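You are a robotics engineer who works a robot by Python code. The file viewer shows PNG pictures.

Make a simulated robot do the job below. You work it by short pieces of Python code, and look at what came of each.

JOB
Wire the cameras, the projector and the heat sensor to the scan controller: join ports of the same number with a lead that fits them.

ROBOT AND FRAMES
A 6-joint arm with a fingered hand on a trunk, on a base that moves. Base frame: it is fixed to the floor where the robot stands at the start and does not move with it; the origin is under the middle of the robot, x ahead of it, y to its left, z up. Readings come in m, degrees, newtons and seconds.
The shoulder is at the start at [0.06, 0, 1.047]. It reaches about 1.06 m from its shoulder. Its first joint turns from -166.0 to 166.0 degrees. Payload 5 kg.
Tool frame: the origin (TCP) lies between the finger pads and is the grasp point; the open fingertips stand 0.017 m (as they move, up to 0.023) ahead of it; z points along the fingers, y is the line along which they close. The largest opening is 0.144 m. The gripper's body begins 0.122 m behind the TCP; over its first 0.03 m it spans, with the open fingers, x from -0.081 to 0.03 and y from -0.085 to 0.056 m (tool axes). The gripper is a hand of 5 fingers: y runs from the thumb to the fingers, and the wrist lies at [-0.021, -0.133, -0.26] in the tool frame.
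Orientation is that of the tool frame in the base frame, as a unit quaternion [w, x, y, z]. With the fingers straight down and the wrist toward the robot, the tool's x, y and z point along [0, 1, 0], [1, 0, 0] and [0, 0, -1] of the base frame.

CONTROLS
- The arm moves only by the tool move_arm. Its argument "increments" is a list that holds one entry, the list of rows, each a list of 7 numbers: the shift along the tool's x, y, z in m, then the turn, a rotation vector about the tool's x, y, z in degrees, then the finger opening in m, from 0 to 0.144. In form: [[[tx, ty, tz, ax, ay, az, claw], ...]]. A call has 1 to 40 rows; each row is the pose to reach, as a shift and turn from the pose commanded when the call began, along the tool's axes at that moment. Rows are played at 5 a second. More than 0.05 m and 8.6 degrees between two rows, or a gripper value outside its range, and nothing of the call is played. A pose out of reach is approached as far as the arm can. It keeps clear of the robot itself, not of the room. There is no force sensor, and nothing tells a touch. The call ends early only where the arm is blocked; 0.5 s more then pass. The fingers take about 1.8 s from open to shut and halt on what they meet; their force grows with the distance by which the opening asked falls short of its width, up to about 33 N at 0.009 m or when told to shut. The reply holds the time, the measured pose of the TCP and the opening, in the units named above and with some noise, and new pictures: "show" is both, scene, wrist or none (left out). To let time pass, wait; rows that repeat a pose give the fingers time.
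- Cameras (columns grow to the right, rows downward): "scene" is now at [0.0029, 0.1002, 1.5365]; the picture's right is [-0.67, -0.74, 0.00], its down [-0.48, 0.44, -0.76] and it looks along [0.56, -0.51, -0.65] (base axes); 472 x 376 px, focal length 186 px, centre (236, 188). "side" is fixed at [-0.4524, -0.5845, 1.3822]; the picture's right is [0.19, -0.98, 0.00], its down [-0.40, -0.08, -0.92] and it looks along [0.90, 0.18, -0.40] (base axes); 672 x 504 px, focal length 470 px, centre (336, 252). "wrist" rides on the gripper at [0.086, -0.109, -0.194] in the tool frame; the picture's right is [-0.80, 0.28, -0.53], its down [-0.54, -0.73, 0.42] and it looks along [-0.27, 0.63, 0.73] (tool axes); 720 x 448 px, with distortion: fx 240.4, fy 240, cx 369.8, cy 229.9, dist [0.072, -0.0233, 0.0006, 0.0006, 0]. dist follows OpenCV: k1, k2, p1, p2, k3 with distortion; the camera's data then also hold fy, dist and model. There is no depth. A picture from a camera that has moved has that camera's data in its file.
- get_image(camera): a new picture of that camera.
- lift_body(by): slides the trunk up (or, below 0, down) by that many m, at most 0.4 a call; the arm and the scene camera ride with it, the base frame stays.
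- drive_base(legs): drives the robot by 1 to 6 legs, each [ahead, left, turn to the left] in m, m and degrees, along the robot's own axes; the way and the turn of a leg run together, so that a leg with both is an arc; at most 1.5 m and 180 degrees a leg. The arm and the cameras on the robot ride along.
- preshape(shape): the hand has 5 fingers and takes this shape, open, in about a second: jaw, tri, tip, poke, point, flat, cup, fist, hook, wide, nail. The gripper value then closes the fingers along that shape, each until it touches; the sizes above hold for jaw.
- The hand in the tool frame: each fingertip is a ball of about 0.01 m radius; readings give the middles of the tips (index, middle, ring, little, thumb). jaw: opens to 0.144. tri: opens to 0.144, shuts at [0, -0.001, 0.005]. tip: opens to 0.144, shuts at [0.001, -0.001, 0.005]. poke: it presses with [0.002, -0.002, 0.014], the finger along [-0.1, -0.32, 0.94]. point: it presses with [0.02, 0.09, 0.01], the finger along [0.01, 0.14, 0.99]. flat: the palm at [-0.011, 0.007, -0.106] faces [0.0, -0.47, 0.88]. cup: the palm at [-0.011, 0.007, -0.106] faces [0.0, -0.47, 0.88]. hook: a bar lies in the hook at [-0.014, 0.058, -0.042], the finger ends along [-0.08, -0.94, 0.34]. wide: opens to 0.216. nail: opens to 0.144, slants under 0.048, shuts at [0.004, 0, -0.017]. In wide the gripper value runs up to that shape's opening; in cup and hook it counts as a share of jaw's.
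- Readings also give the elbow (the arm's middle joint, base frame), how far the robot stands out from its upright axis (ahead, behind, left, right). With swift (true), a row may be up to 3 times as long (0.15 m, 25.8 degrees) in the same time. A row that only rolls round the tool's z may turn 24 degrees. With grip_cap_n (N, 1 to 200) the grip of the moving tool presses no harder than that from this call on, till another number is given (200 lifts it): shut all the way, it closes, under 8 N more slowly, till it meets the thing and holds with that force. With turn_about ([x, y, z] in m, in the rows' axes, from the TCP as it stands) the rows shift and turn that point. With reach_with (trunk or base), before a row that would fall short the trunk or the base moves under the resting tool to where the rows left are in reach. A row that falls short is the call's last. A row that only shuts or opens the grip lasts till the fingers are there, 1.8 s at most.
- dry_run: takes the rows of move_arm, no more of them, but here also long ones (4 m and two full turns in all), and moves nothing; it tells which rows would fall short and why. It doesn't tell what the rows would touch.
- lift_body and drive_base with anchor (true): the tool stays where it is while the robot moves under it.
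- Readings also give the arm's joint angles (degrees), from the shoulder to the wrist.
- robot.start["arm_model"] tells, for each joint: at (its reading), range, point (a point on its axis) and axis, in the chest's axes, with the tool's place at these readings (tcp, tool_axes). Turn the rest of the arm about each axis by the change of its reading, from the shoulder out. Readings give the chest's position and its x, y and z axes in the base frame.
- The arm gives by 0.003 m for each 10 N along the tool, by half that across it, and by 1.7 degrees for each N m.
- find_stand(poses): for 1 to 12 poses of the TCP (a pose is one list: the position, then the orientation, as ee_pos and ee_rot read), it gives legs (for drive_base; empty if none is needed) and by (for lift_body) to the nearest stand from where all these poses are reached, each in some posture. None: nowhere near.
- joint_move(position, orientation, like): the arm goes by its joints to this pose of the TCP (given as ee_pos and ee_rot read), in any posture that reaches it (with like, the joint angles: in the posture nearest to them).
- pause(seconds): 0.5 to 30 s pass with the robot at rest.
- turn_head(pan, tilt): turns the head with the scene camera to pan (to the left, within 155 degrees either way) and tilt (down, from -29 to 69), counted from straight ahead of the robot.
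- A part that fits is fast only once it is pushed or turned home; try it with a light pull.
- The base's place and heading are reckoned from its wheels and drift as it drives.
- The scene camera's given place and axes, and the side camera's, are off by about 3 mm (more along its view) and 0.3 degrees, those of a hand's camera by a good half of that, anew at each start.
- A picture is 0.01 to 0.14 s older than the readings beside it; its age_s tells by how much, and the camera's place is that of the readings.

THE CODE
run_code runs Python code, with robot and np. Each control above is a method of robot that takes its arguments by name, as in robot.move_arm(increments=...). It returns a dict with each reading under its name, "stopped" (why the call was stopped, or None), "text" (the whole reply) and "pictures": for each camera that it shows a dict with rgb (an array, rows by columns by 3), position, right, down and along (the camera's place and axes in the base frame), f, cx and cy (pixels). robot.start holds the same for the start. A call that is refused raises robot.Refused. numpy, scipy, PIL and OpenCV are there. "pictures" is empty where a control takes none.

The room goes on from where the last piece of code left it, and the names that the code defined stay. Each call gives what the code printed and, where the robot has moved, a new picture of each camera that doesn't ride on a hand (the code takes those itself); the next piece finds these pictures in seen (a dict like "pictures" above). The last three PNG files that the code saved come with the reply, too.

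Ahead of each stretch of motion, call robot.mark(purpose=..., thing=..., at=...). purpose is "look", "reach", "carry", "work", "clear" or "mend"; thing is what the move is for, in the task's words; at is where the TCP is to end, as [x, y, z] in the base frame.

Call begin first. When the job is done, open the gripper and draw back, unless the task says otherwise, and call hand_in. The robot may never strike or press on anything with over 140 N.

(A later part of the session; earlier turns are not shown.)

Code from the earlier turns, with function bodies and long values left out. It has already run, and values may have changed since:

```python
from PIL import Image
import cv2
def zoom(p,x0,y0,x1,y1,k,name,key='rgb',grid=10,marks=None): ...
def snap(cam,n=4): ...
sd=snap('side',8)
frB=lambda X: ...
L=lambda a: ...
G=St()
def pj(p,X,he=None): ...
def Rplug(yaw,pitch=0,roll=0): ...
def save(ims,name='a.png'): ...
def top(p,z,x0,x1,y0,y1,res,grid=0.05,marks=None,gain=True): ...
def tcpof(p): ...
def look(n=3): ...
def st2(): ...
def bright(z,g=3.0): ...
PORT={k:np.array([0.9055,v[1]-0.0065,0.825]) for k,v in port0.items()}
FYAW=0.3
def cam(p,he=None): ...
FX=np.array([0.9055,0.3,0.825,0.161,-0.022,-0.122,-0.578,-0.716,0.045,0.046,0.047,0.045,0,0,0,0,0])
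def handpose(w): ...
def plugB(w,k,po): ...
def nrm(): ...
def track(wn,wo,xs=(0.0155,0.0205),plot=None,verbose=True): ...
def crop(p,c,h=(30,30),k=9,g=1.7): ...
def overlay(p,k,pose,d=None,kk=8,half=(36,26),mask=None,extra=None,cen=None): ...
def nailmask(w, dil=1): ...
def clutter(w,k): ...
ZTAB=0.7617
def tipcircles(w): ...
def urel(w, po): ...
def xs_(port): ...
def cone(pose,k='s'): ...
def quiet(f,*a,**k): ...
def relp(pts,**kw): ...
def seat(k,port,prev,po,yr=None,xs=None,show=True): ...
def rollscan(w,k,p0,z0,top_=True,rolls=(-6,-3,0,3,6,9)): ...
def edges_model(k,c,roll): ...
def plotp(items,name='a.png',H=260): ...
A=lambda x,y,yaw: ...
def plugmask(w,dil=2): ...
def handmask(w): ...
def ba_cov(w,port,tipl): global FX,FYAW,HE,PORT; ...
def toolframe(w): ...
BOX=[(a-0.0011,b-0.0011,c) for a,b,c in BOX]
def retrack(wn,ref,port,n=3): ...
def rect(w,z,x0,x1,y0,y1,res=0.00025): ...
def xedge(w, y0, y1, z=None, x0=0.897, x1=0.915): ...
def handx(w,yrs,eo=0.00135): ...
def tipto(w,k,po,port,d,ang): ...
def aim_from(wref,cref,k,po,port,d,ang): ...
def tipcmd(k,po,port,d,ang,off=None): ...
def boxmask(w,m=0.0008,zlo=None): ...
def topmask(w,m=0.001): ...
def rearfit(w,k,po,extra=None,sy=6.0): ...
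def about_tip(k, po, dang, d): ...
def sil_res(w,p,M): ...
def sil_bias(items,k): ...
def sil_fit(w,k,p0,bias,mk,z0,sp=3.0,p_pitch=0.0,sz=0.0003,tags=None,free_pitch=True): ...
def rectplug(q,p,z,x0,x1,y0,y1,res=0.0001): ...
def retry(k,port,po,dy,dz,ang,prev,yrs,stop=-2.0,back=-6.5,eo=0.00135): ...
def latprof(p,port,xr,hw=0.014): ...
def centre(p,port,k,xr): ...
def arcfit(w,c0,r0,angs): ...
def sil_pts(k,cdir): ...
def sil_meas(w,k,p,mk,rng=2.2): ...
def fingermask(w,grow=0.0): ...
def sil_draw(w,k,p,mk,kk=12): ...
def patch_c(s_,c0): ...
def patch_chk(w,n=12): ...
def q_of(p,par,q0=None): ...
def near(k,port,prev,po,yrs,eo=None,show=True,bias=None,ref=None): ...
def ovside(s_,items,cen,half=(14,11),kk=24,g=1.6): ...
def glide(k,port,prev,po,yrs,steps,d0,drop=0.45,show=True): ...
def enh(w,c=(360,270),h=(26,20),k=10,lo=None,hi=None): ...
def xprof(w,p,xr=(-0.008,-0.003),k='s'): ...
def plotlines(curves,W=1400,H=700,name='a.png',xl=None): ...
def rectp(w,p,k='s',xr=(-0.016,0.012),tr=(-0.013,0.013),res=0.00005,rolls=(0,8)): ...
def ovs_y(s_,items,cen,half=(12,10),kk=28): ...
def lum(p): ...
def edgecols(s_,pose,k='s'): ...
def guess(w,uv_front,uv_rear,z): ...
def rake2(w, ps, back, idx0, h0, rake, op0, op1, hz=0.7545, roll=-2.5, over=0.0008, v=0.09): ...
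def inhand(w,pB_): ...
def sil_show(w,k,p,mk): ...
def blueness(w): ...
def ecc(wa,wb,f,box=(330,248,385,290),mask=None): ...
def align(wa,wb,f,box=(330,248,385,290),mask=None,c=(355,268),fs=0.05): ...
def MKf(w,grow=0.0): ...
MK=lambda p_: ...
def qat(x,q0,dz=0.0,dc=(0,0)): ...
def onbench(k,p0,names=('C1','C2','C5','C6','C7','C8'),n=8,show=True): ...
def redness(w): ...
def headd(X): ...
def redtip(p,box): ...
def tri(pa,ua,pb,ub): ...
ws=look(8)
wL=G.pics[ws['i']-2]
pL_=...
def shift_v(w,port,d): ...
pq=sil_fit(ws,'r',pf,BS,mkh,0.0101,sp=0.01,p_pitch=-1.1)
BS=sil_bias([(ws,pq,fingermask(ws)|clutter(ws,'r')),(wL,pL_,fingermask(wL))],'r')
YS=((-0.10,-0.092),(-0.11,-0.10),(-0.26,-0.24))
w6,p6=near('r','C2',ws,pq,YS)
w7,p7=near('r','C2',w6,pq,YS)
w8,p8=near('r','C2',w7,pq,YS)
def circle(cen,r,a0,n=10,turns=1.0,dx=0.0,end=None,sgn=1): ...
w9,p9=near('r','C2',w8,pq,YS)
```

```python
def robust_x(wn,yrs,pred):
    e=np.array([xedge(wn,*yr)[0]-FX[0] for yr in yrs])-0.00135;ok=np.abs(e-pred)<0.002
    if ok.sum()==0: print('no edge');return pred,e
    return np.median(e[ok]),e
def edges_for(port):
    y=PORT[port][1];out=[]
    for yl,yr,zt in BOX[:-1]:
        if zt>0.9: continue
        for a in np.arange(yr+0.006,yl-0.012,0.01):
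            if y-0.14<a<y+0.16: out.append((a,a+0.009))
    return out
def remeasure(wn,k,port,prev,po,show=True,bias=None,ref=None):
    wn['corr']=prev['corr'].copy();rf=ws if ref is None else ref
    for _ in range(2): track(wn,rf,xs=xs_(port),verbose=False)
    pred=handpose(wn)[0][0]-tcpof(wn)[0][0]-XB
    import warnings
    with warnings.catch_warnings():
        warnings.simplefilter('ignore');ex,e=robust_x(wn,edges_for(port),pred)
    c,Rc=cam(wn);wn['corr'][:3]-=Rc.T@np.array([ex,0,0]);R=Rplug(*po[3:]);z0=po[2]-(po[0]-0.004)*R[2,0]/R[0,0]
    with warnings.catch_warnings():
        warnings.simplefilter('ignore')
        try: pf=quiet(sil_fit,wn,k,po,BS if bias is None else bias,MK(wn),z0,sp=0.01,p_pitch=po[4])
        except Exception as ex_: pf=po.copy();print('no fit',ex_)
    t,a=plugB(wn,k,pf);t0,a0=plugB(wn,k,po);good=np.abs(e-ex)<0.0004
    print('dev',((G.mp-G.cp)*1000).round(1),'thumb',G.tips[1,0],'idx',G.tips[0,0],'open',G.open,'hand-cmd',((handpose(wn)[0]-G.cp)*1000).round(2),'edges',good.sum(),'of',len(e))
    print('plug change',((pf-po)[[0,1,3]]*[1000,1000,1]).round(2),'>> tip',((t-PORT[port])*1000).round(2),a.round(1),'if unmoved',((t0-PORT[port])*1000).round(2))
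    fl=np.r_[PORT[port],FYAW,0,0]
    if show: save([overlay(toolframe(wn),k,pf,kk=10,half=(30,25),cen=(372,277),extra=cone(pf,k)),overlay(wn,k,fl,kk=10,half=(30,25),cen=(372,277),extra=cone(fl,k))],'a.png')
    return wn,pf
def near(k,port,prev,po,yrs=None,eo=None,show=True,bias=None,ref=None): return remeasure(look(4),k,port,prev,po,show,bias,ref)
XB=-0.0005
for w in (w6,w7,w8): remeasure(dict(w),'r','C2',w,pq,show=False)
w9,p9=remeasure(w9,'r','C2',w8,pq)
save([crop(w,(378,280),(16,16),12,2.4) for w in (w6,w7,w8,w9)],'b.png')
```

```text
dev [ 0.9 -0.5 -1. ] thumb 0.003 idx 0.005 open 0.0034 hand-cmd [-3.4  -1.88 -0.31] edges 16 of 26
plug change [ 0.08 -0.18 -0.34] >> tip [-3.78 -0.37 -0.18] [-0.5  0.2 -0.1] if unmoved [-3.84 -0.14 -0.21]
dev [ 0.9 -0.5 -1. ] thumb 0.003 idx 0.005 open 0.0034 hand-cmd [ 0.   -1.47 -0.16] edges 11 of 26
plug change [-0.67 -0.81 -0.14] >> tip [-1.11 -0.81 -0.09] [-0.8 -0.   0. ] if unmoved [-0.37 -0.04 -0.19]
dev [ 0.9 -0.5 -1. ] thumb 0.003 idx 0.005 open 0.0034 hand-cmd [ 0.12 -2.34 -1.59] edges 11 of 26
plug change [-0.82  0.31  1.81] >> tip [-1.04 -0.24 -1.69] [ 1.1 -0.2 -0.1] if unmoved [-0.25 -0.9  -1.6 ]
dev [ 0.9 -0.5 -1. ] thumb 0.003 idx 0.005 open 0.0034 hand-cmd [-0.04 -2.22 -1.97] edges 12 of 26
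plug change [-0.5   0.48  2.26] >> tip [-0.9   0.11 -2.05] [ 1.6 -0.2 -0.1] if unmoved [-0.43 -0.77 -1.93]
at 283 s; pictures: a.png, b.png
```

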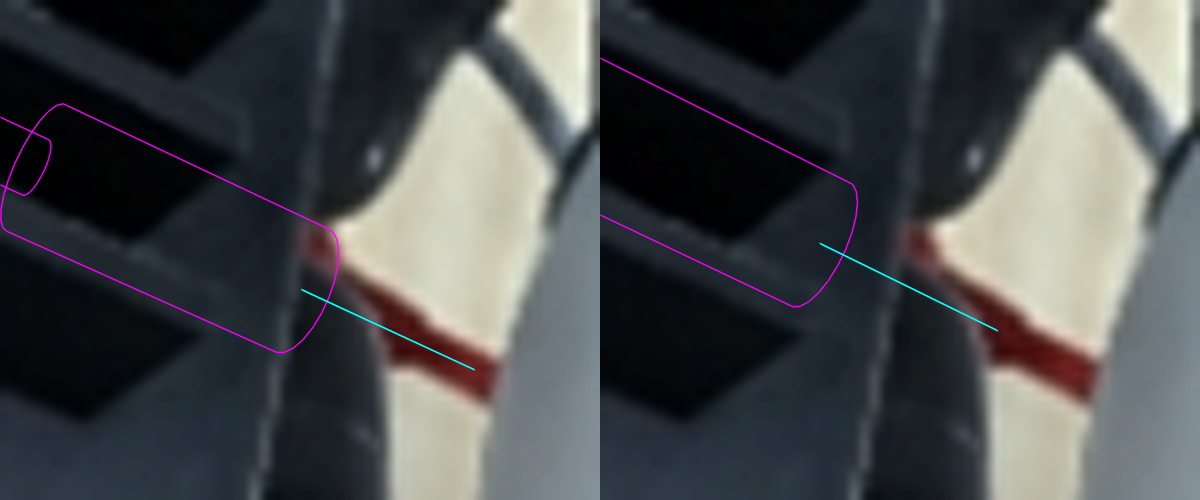

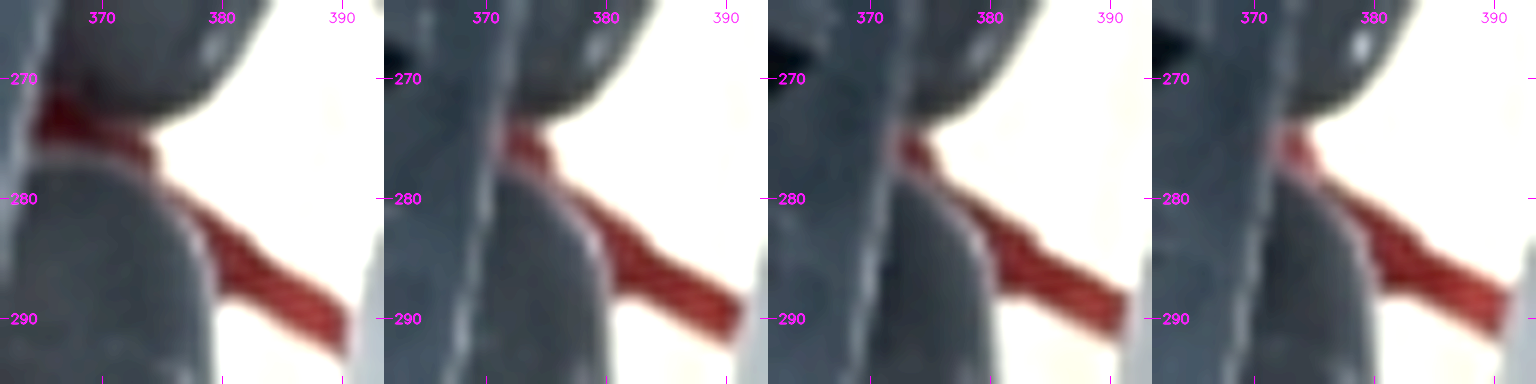

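```python
for i in (15,16,25,26,28):
    w=G.pics[i];p=np.array([0.025,0.003,0.0112,3,0,0.])
    mk_=nailmask(w,1)|(boxmask(w,0.0003) if 'corr' in w else False)
    try:
        for it in range(3): p=quiet(sil_fit,w,'y',p,None,mk_,0.0112,sp=0.01,p_pitch=0)
        print(i,(p[:3]*1000).round(2),p[3].round(2),'pinch y',round((p[1]-(p[0]-0.004)*np.tan(np.radians(p[3])))*1000,2),'urel',round(urel(w,p)[0]*1000,2),tipcircles(w).round(2).ravel())
    except Exception as e: print(i,e)
for w,p in ((wL,pL_),(ws,pq)): print(w['i'],'pinch y',round((p[1]-(p[0]-0.004)*np.tan(np.radians(p[3])))*1000,2),'urel',round(urel(w,p)[0]*1000,2),tipcircles(w).round(2).ravel())
for i,port in ((17,'L4'),(18,'L4'),(19,'L4'),(20,'L4'),(21,'L4'),(27,'C4'),(29,'C4'),(30,'C4'),(31,'C4')):
    w=G.pics[i];o,R=handpose(w);ax=R.T@nrm();P=R.T@(PORT[port]-o);print(i,'corr' in w,'axis at pinch',((P-ax*(P[0]-0.004)/ax[0])*1000).round(2),'port',(P*1000).round(1))
for w in (G.pics[150],G.pics[151],G.pics[152]):
    o,R=handpose(w);ax=R.T@nrm();P=R.T@(PORT['L1']-o);print(w['i'],'axis at pinch',((P-ax*(P[0]-0.004)/ax[0])*1000).round(2),(P*1000).round(1))
patch_chk(w9)
save([crop(G.pics[15],(355,270),(44,26),8,1.9),crop(ws,(355,270),(44,26),8,1.9)],'a.png')
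```

```text
15 [22.61  4.31 11.2 ] 6.64 pinch y 2.14 urel 9.93 [371.79 262.5  366.85 286.42]
16 [24.3   3.82 11.2 ] 5.33 pinch y 1.93 urel 10.22 [371.83 262.44 366.5  286.2 ]
25 [24.52  2.44 11.2 ] 1.33 pinch y 1.97 urel 9.56 [372.38 261.54 367.27 287.12]
26 [24.66  2.49 11.2 ] 1.78 pinch y 1.84 urel 10.25 [373.91 263.07 367.1  286.97]
28 [23.8  3.6 11.2] 3.83 pinch y 2.28 urel 9.96 [373.59 263.43 367.81 287.29]
159 pinch y 3.36 urel 9.46 [372.48 263.87 366.58 288.86]
161 pinch y 3.1 urel 10.07 [372.39 264.07 366.45 288.7 ]
17 True axis at pinch [4.   1.64 9.83] port [48.1  5.3  9.8]
18 True axis at pinch [ 4.    1.38 10.58] port [22.8  3.  10.6]
19 False axis at pinch [ 4.    1.49 12.4 ] port [21.7  3.  12.4]
20 False axis at pinch [ 4.    3.55 10.22] port [22.9  5.1 10.2]
21 False axis at pinch [ 4.   2.9 10.2] port [27.9  4.9 10.2]
27 True axis at pinch [ 4.    1.97 11.33] port [51.4  2.5 11.4]
29 True axis at pinch [ 4.    1.33 11.38] port [49.5  4.3 12.2]
30 True axis at pinch [ 4.    0.43 10.29] port [23.   1.8 10.3]
31 False axis at pinch [4.   2.68 9.16] port [28.6  4.4  9.2]
150 axis at pinch [ 4.    0.48 12.23] [35.3  3.1 12.3]
151 axis at pinch [ 4.    0.09 10.61] [27.9  1.8 10.7]
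152 axis at pinch [ 4.    0.72 11.19] [24.6  1.9 11.1]
patch [ 0.2  -0.19] 85
at 283 s; pictures: a.png
```

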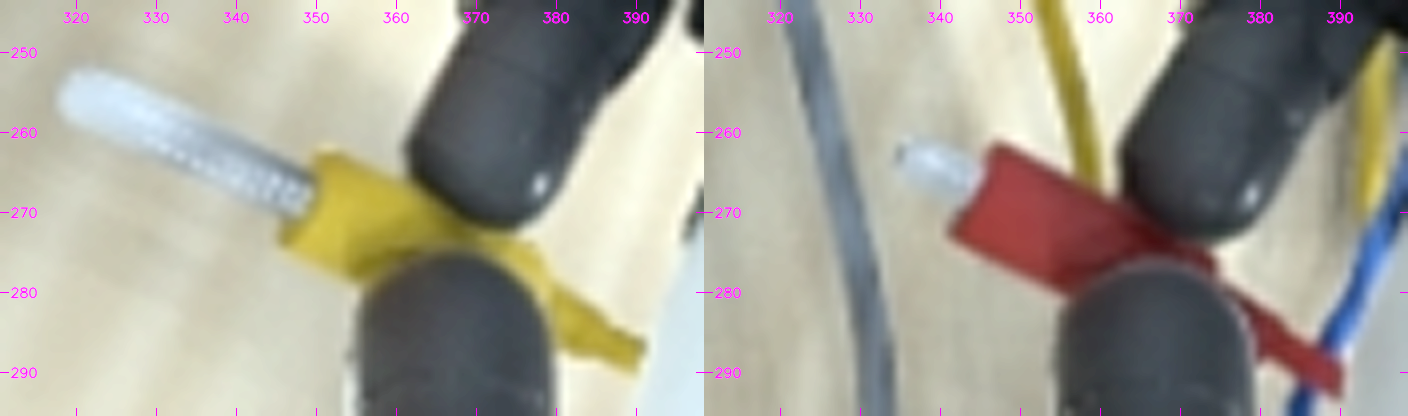

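```python
relp([(-2.0,0.1,0.2),(-4.5,0.8,1.2),(-3.2,1.1,1.3)])
w10,p10=near('r','C2',w9,pq)
```

```text
dev [ 0.8 -1.6 -0.9] thumb 0.003 idx 0.005 open 0.0034 hand-cmd [ 0.87 -2.36 -2.06] edges 14 of 26
plug change [-0.47  0.53  2.25] >> tip [-3.15  1.08 -0.88] [ 1.6 -0.3 -0.1] if unmoved [-2.71  0.16 -0.76]
at 284 s; pictures: scene, side, a.png
```

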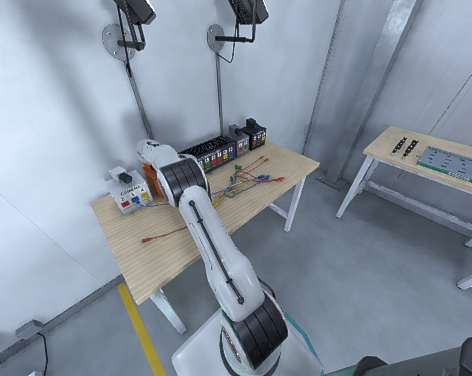

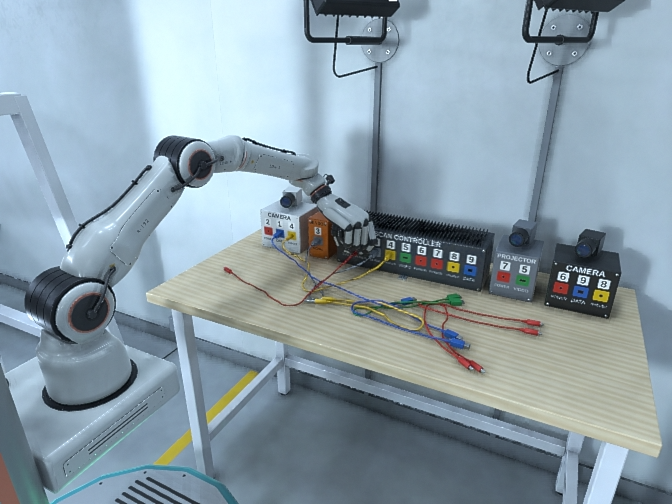

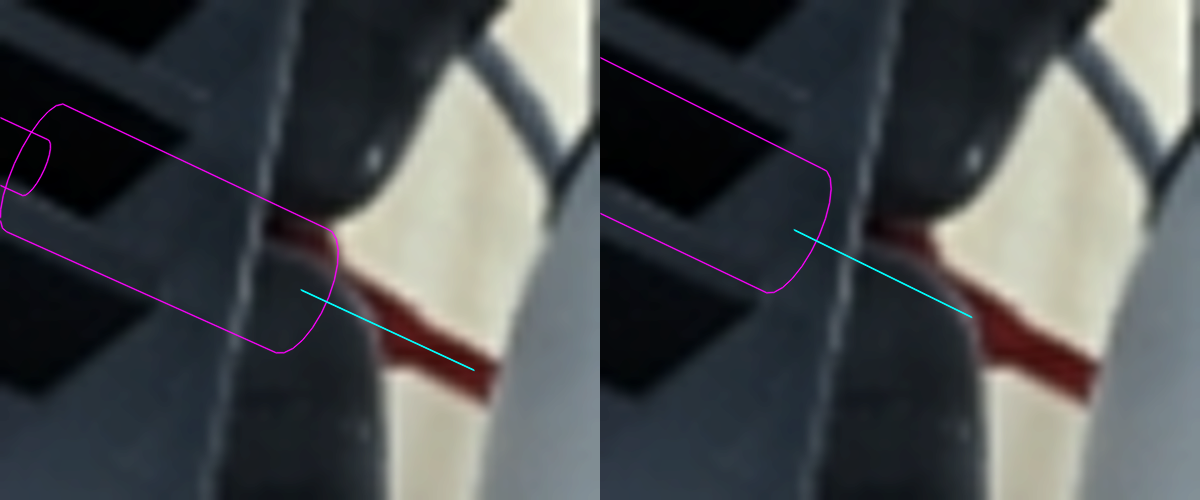

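```python
robot.mark(purpose='work',thing='red lead into port 2 of the scan controller',at=L(frB(G.cp+0.004*nrm())))
relp([(0.3,-0.6,0.6),(1.5,-0.8,0.6),(2.8,-0.8,0.5),(4.0,-0.8,0.5)])
w11,p11=near('r','C2',w10,pq)
```

```text
dev [-0.5 -0.3 -0.5] thumb 0.003 idx 0.005 open 0.0034 hand-cmd [-0.61 -1.32 -1.83] edges 11 of 26
plug change [-0.52  0.45  2.6 ] >> tip [-0.68  1.32 -0.17] [ 1.9 -0.4 -0. ] if unmoved [-0.19  0.42 -0.05]
at 285 s; pictures: scene, side, a.png
```

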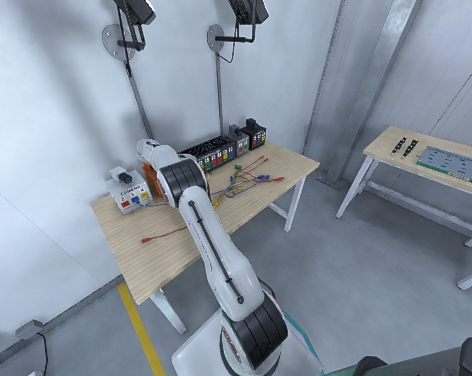

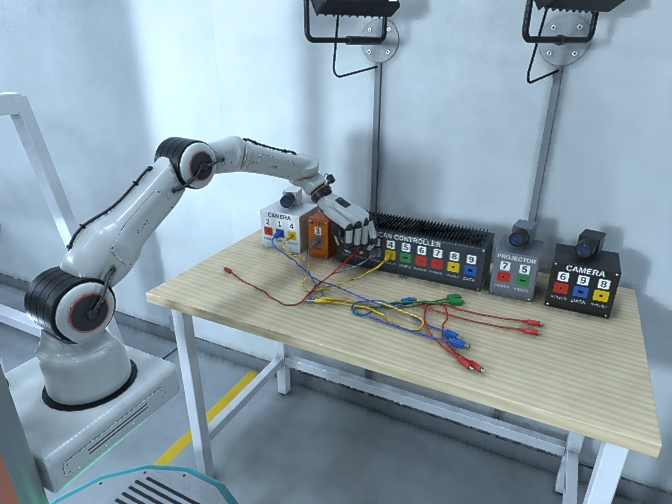

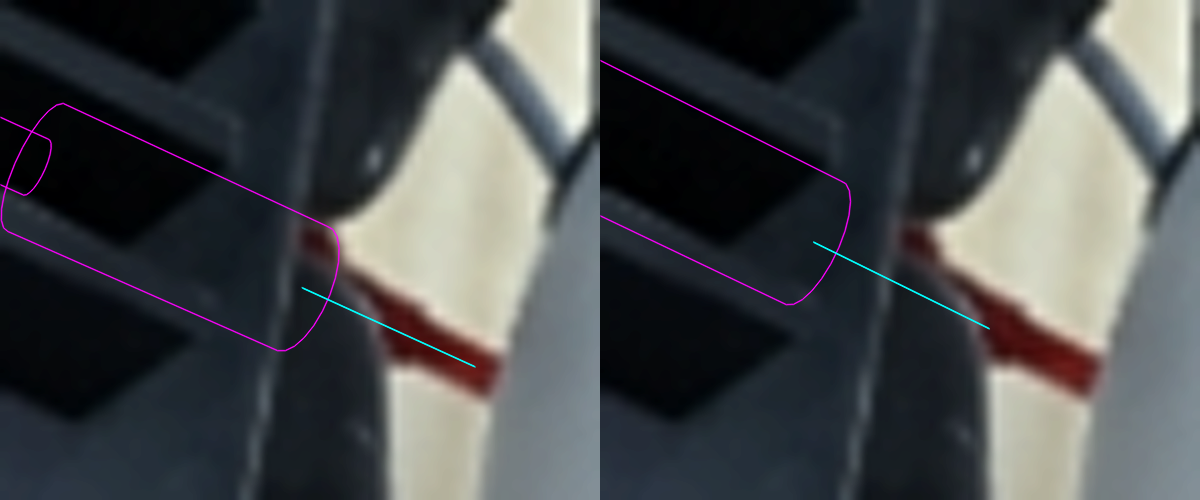

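```python
relp([(0,-0.6,0),(0.1,-1.1,0)])
w12,p12=near('r','C2',w11,pq)
```

```text
dev [-0.3 -0.7 -0.2] thumb 0.003 idx 0.005 open 0.0034 hand-cmd [-0.6  -1.42 -1.96] edges 12 of 26
plug change [-0.91  1.64  4.77] >> tip [-0.88  1.71 -0.5 ] [ 4.1 -0.6 -0.1] if unmoved [-0.07 -0.76 -0.19]
at 286 s; pictures: scene, side, a.png
```

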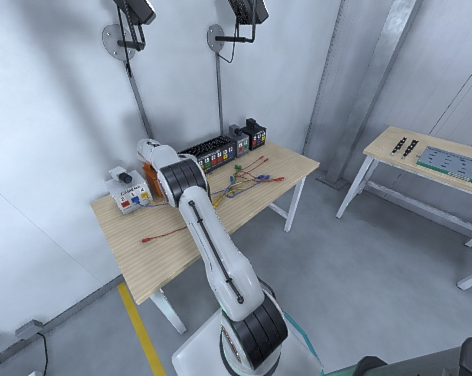

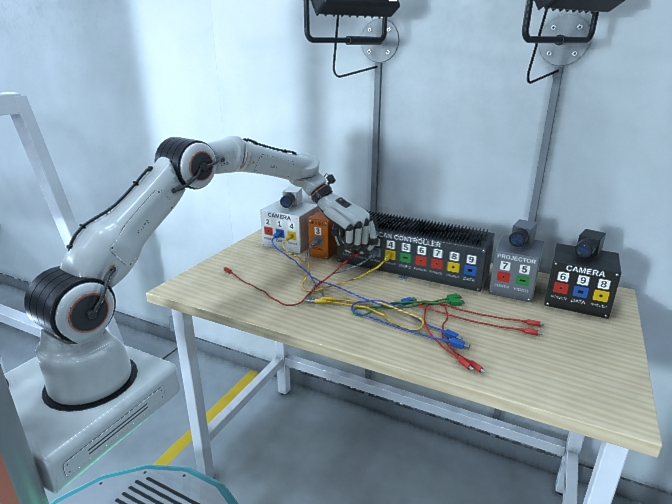

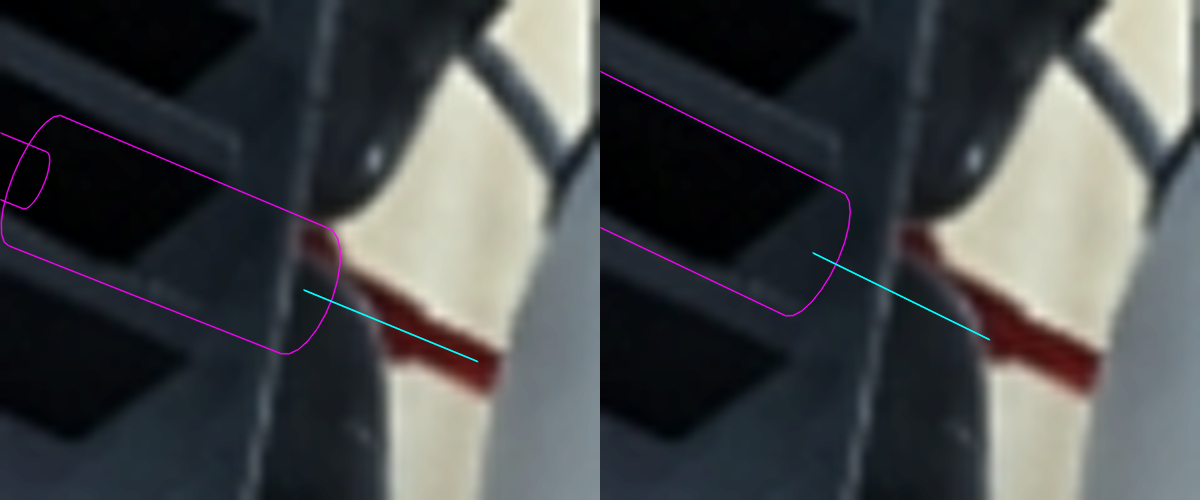

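```python
robot.mark(purpose='mend',thing='red lead into port 2 of the scan controller',at=L(frB(G.cp+[-0.024,0.002,0])))
relp([(0.3,1.5,0),(0.3,3.2,0),(0.3,4.6,0),(0.2,4.9,0),(-3,4.9,0),(-9,4.5,0,1,0,0),(-17,3.8,0,2,0,0),(-22,3.4,0,2.6,0,0),(-23,3.4,0,2.8,0,0)],grip_cap_n=17)
w13,p13=near('r','C2',w12,pq)
mkh=MK(w13)|clutter(w13,'r')&~(redness(w13)>0.2);pf=p13.copy()
for it in range(2): pf=sil_fit(w13,'r',np.r_[pf[:4],0.2,0],None,MK(w13),0.0104,sp=0.01,p_pitch=0.2)
sil_show(w13,'r',pf,MK(w13));print(urel(w13,pf)[0]);print(sil_fit(w13,'r',pf,sil_bias([(wL,pL_,fingermask(wL))],'r'),MK(w13),0.0104,sp=5,p_pitch=0.2))
save([overlay(toolframe(w13),'r',pf,kk=14,half=(34,26),cen=(360,272),extra=cone(pf,'r'))],'b.png');patch_chk(w13)
```

```text
dev [ 2.2 -0.8 -0.5] thumb 0.0042 idx 0.005 open 0.0035 hand-cmd [ 2.31 -2.3  -1.13] edges 21 of 26
plug change [-0.95  0.54  1.33] >> tip [-21.38   4.3    0.58] [ 3.7 -0.1 -0.2] if unmoved [-20.44   3.53   0.68]
sil [25.55  5.69 10.48] [6.14 0.2 ] tip [34.79  6.68 10.51] n 30 sig [0.07 0.06 0.13 0.01] rms 1.56
sil [25.54  5.69 10.48] [6.14 0.2 ] tip [34.79  6.68 10.51] n 30 sig [0.07 0.06 0.13 0.01] rms 1.57
{'L': [-0.19, -0.28, -0.27, -0.25, -0.3, -0.34, 0.0], 'R': [-0.23, -0.26, -0.2, -0.17, -0.08, -0.06, -0.14], 'pR': [0.04, -0.08], 'rear': [-0.42, -0.22], 'front': [-0.05, -0.04, -0.02, -0.09], 'cL': [-0.01], 'cR': [0.27, 0.18, 0.13, -0.03, -0.13, -0.05, -0.06]}
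0.011178903101383586
sil [24.96  3.    5.62] [ -1.4  -12.84] tip [34.03  2.78  3.55] n 28 sig [0.15 0.37 1.04 1.8 ] rms 1.32
[  0.025    0.003    0.0056  -1.4003 -12.84     0.    ]
patch [-0.11 -0.15] 87
at 288 s; pictures: scene, side, a.png, b.png
```

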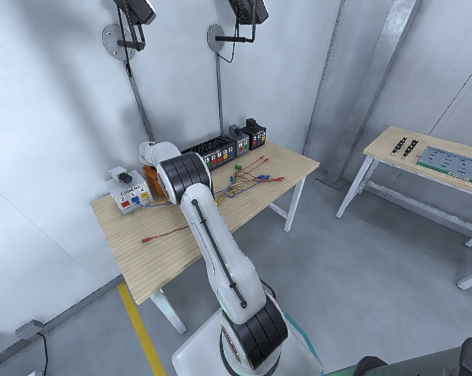

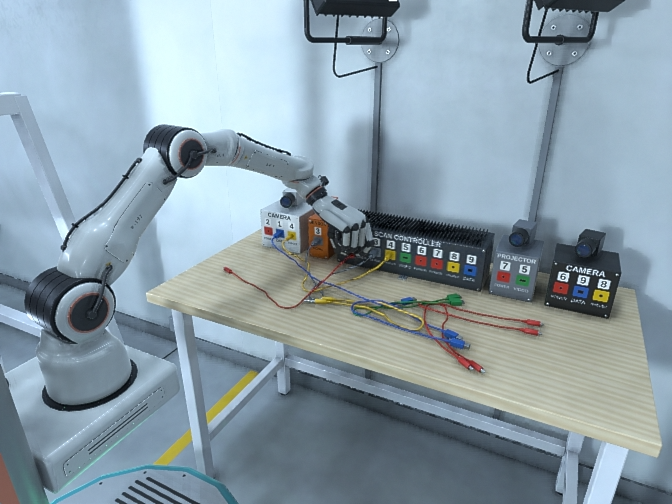

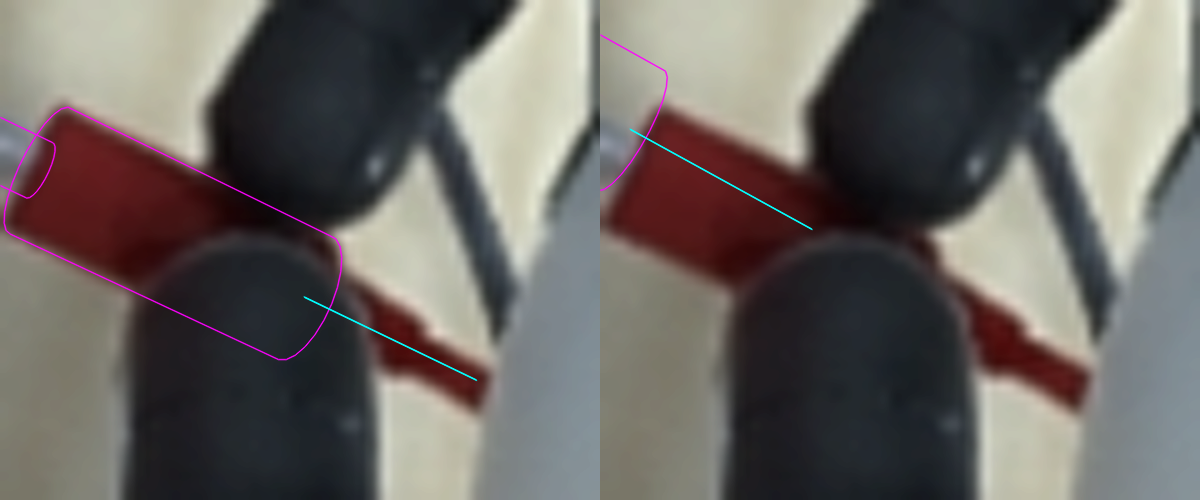

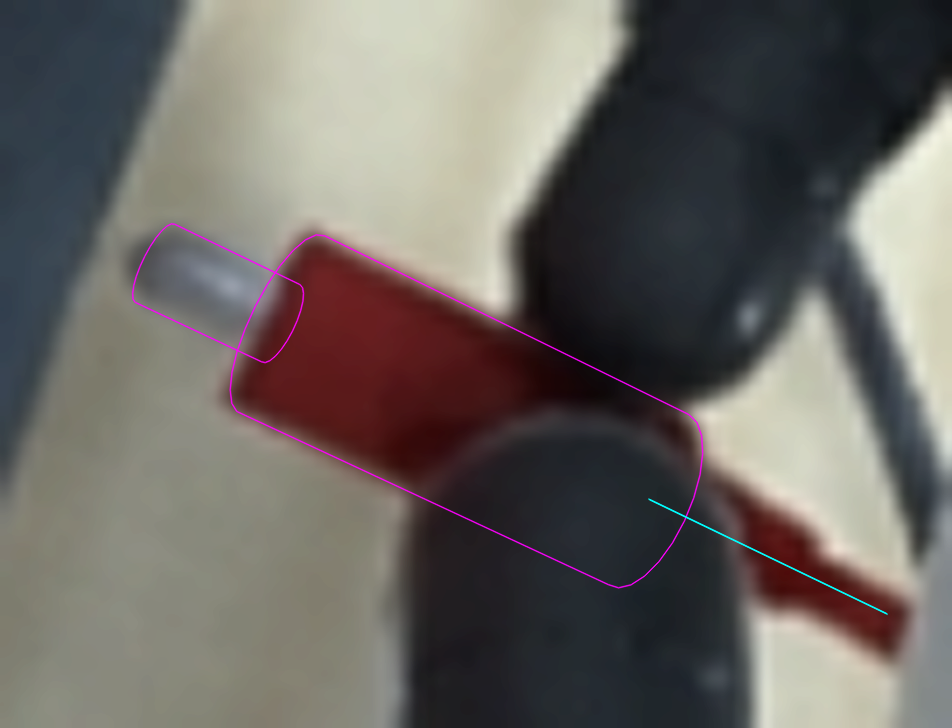

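```python
import inspect
w14=look(8);st2()
s1=snap('side',8) if 'n' in inspect.signature(snap).parameters else snap('side')
save([crop(wL,(365,275),(45,38),8,2.2),crop(w14,(365,275),(45,38),8,2.2)],'a.png')
print(pL_,pq,pf)
```

```text
t 287.9 tcp [ 0.8516 -0.172   0.8125] [-1.68  1.59 -7.27] dev mm [ 2.2 -0.8 -0.5] [0.11 0.07 0.03] open 0.0035 tips [  5.   10.9 -17.    4.2 -15.4 -17.5]
[0.0259 0.0047 0.0102 3.5099 0.2001 0.    ] [ 0.0264  0.0047  0.0097  4.098  -1.1     7.3   ] [0.0255 0.0057 0.0105 6.1444 0.2    0.    ]
at 288 s; pictures: a.png
```

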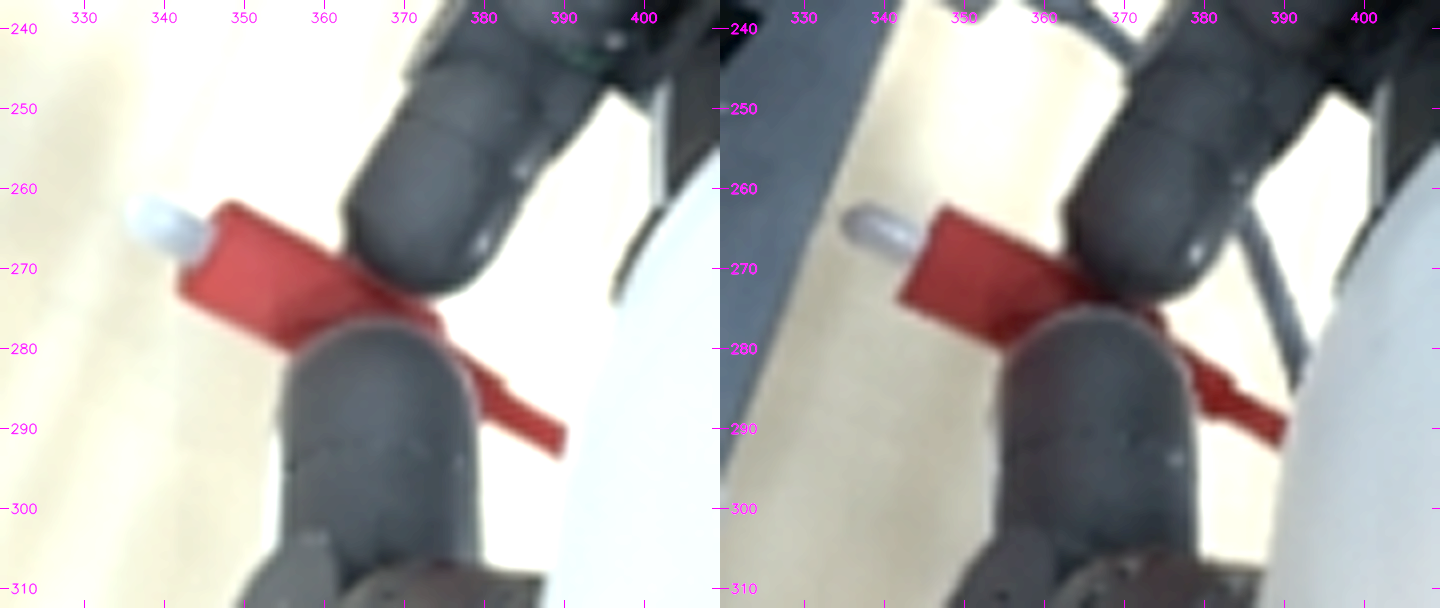

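```python
save([bright(zoom(w14,0,0,720,448,2,None,grid=50),1.5)],'a.png')
s1=snap('side',8);s1['corr']=sd['corr'].copy()
save([top(s1,ZTAB+0.004,0.45,1.0,-0.9,0.32,0.001)],'b.png')
save([crop(s1,pj(s1,G.mp+[0.02,0,0.01]),(40,30),12,1.5)],'c.png')
```

```text
at 288 s; pictures: a.png, b.png, c.png
```

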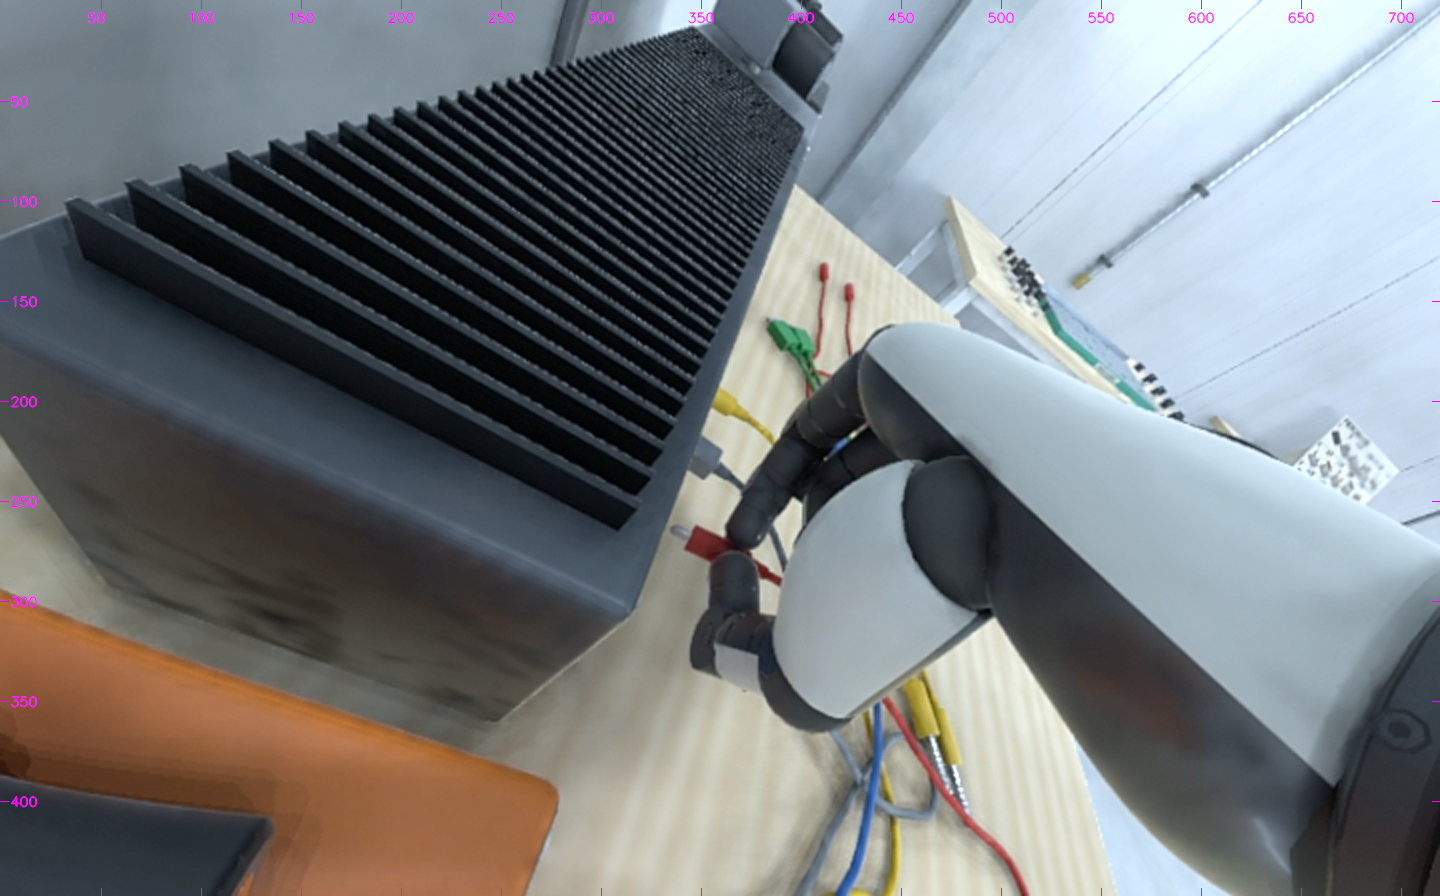

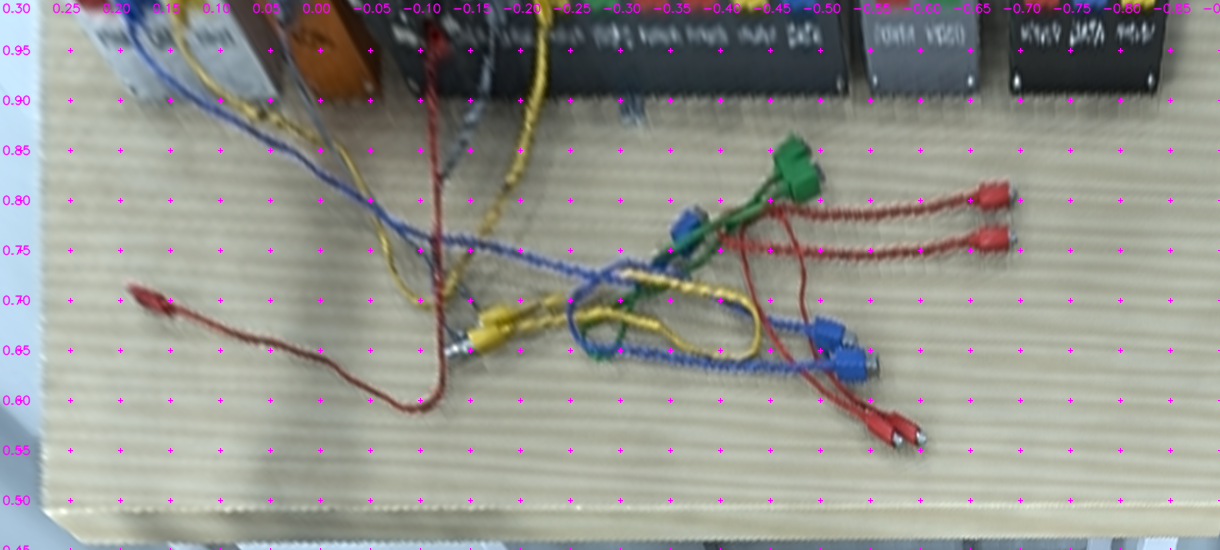

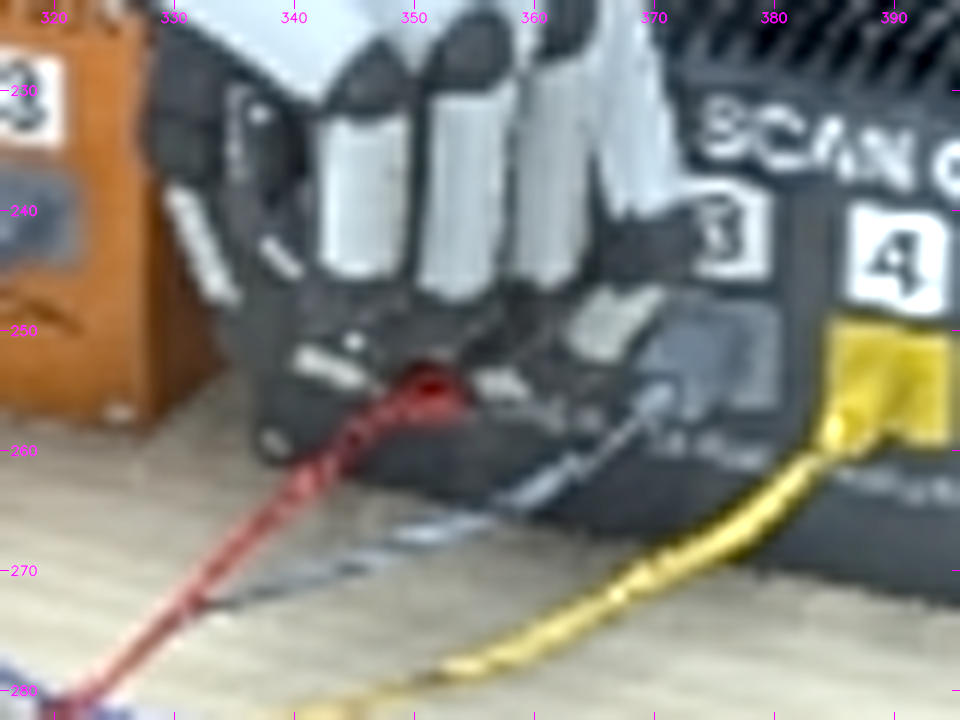

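```python
W={n:globals()[n] for n in ['w3','wL','ws','w4','w5','w6','w7','w8','w9','w10','w11','w12','w13','w14'] if n in globals()}
for n,w_ in W.items():
    try: print(n,w_.get('i'),(w_['tips'].ravel()*1000).round(1),handpose(w_)[0].round(4))
    except Exception as e: print(n,e)
ns=[n for n in W if W[n].get('i',0)>=W['w3']['i']];ns.sort(key=lambda n:W[n]['i'])
ims=[crop(W[n],(362,275),(34,22),6,min(2.6,200/np.percentile(W[n]['rgb'][253:297,328:396],95))) for n in ns]
for im,n in zip(ims,ns): cv2.putText(im,n,(5,250),0,0.8,(0,0,255),2)
while len(ims)%4: ims.append(ims[0]*0)
Image.fromarray(np.vstack([np.hstack(ims[i:i+4]) for i in range(0,len(ims),4)])).save('a.png')
save([crop(w14,(345,267),(16,12),36,1.6)],'b.png')
```

```text
w3 157 [  4.9  10.5 -15.9   3.1 -16.2 -18. ] [ 0.5879 -0.0923  0.7572]
wL 159 [  5.4  10.6 -16.    3.1 -16.2 -18. ] [0.763  0.1557 0.8112]
ws 161 [  5.4  10.6 -16.    2.9 -15.3 -16.8] [ 0.7659 -0.1786  0.8105]
w4 158 [  5.4  10.6 -16.    3.1 -16.2 -18. ] [ 0.5859 -0.0919  0.7803]
w5 160 [  5.4  10.6 -16.    3.  -15.6 -16.9] [ 0.4961 -0.0899  1.3638]
w6 162 [  5.4  10.6 -16.    2.9 -15.3 -16.8] [ 0.8683 -0.1757  0.8107]
w7 163 [  5.4  10.6 -16.    1.9 -14.7 -17.5] [ 0.8717 -0.1751  0.811 ]
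w8 164 [  5.   10.9 -17.    1.7 -14.8 -16.9] [ 0.8714 -0.1761  0.8095]
w9 165 [  5.   10.9 -17.    3.  -15.8 -18. ] [ 0.8714 -0.1759  0.8092]
w10 166 [  5.   10.9 -17.    3.  -15.8 -18. ] [ 0.8692 -0.175   0.8104]
w11 167 [  5.   10.9 -17.    3.  -15.8 -18. ] [ 0.8717 -0.1747  0.8111]
w12 168 [  5.   10.9 -17.    3.  -15.8 -18. ] [ 0.8718 -0.1759  0.811 ]
w13 169 [  5.   10.9 -17.    4.2 -15.4 -17.5] [ 0.8517 -0.1735  0.8118]
w14 170 [  5.   10.9 -17.    4.2 -15.4 -17.5] [ 0.8519 -0.1731  0.8121]
at 288 s; pictures: a.png, b.png
```

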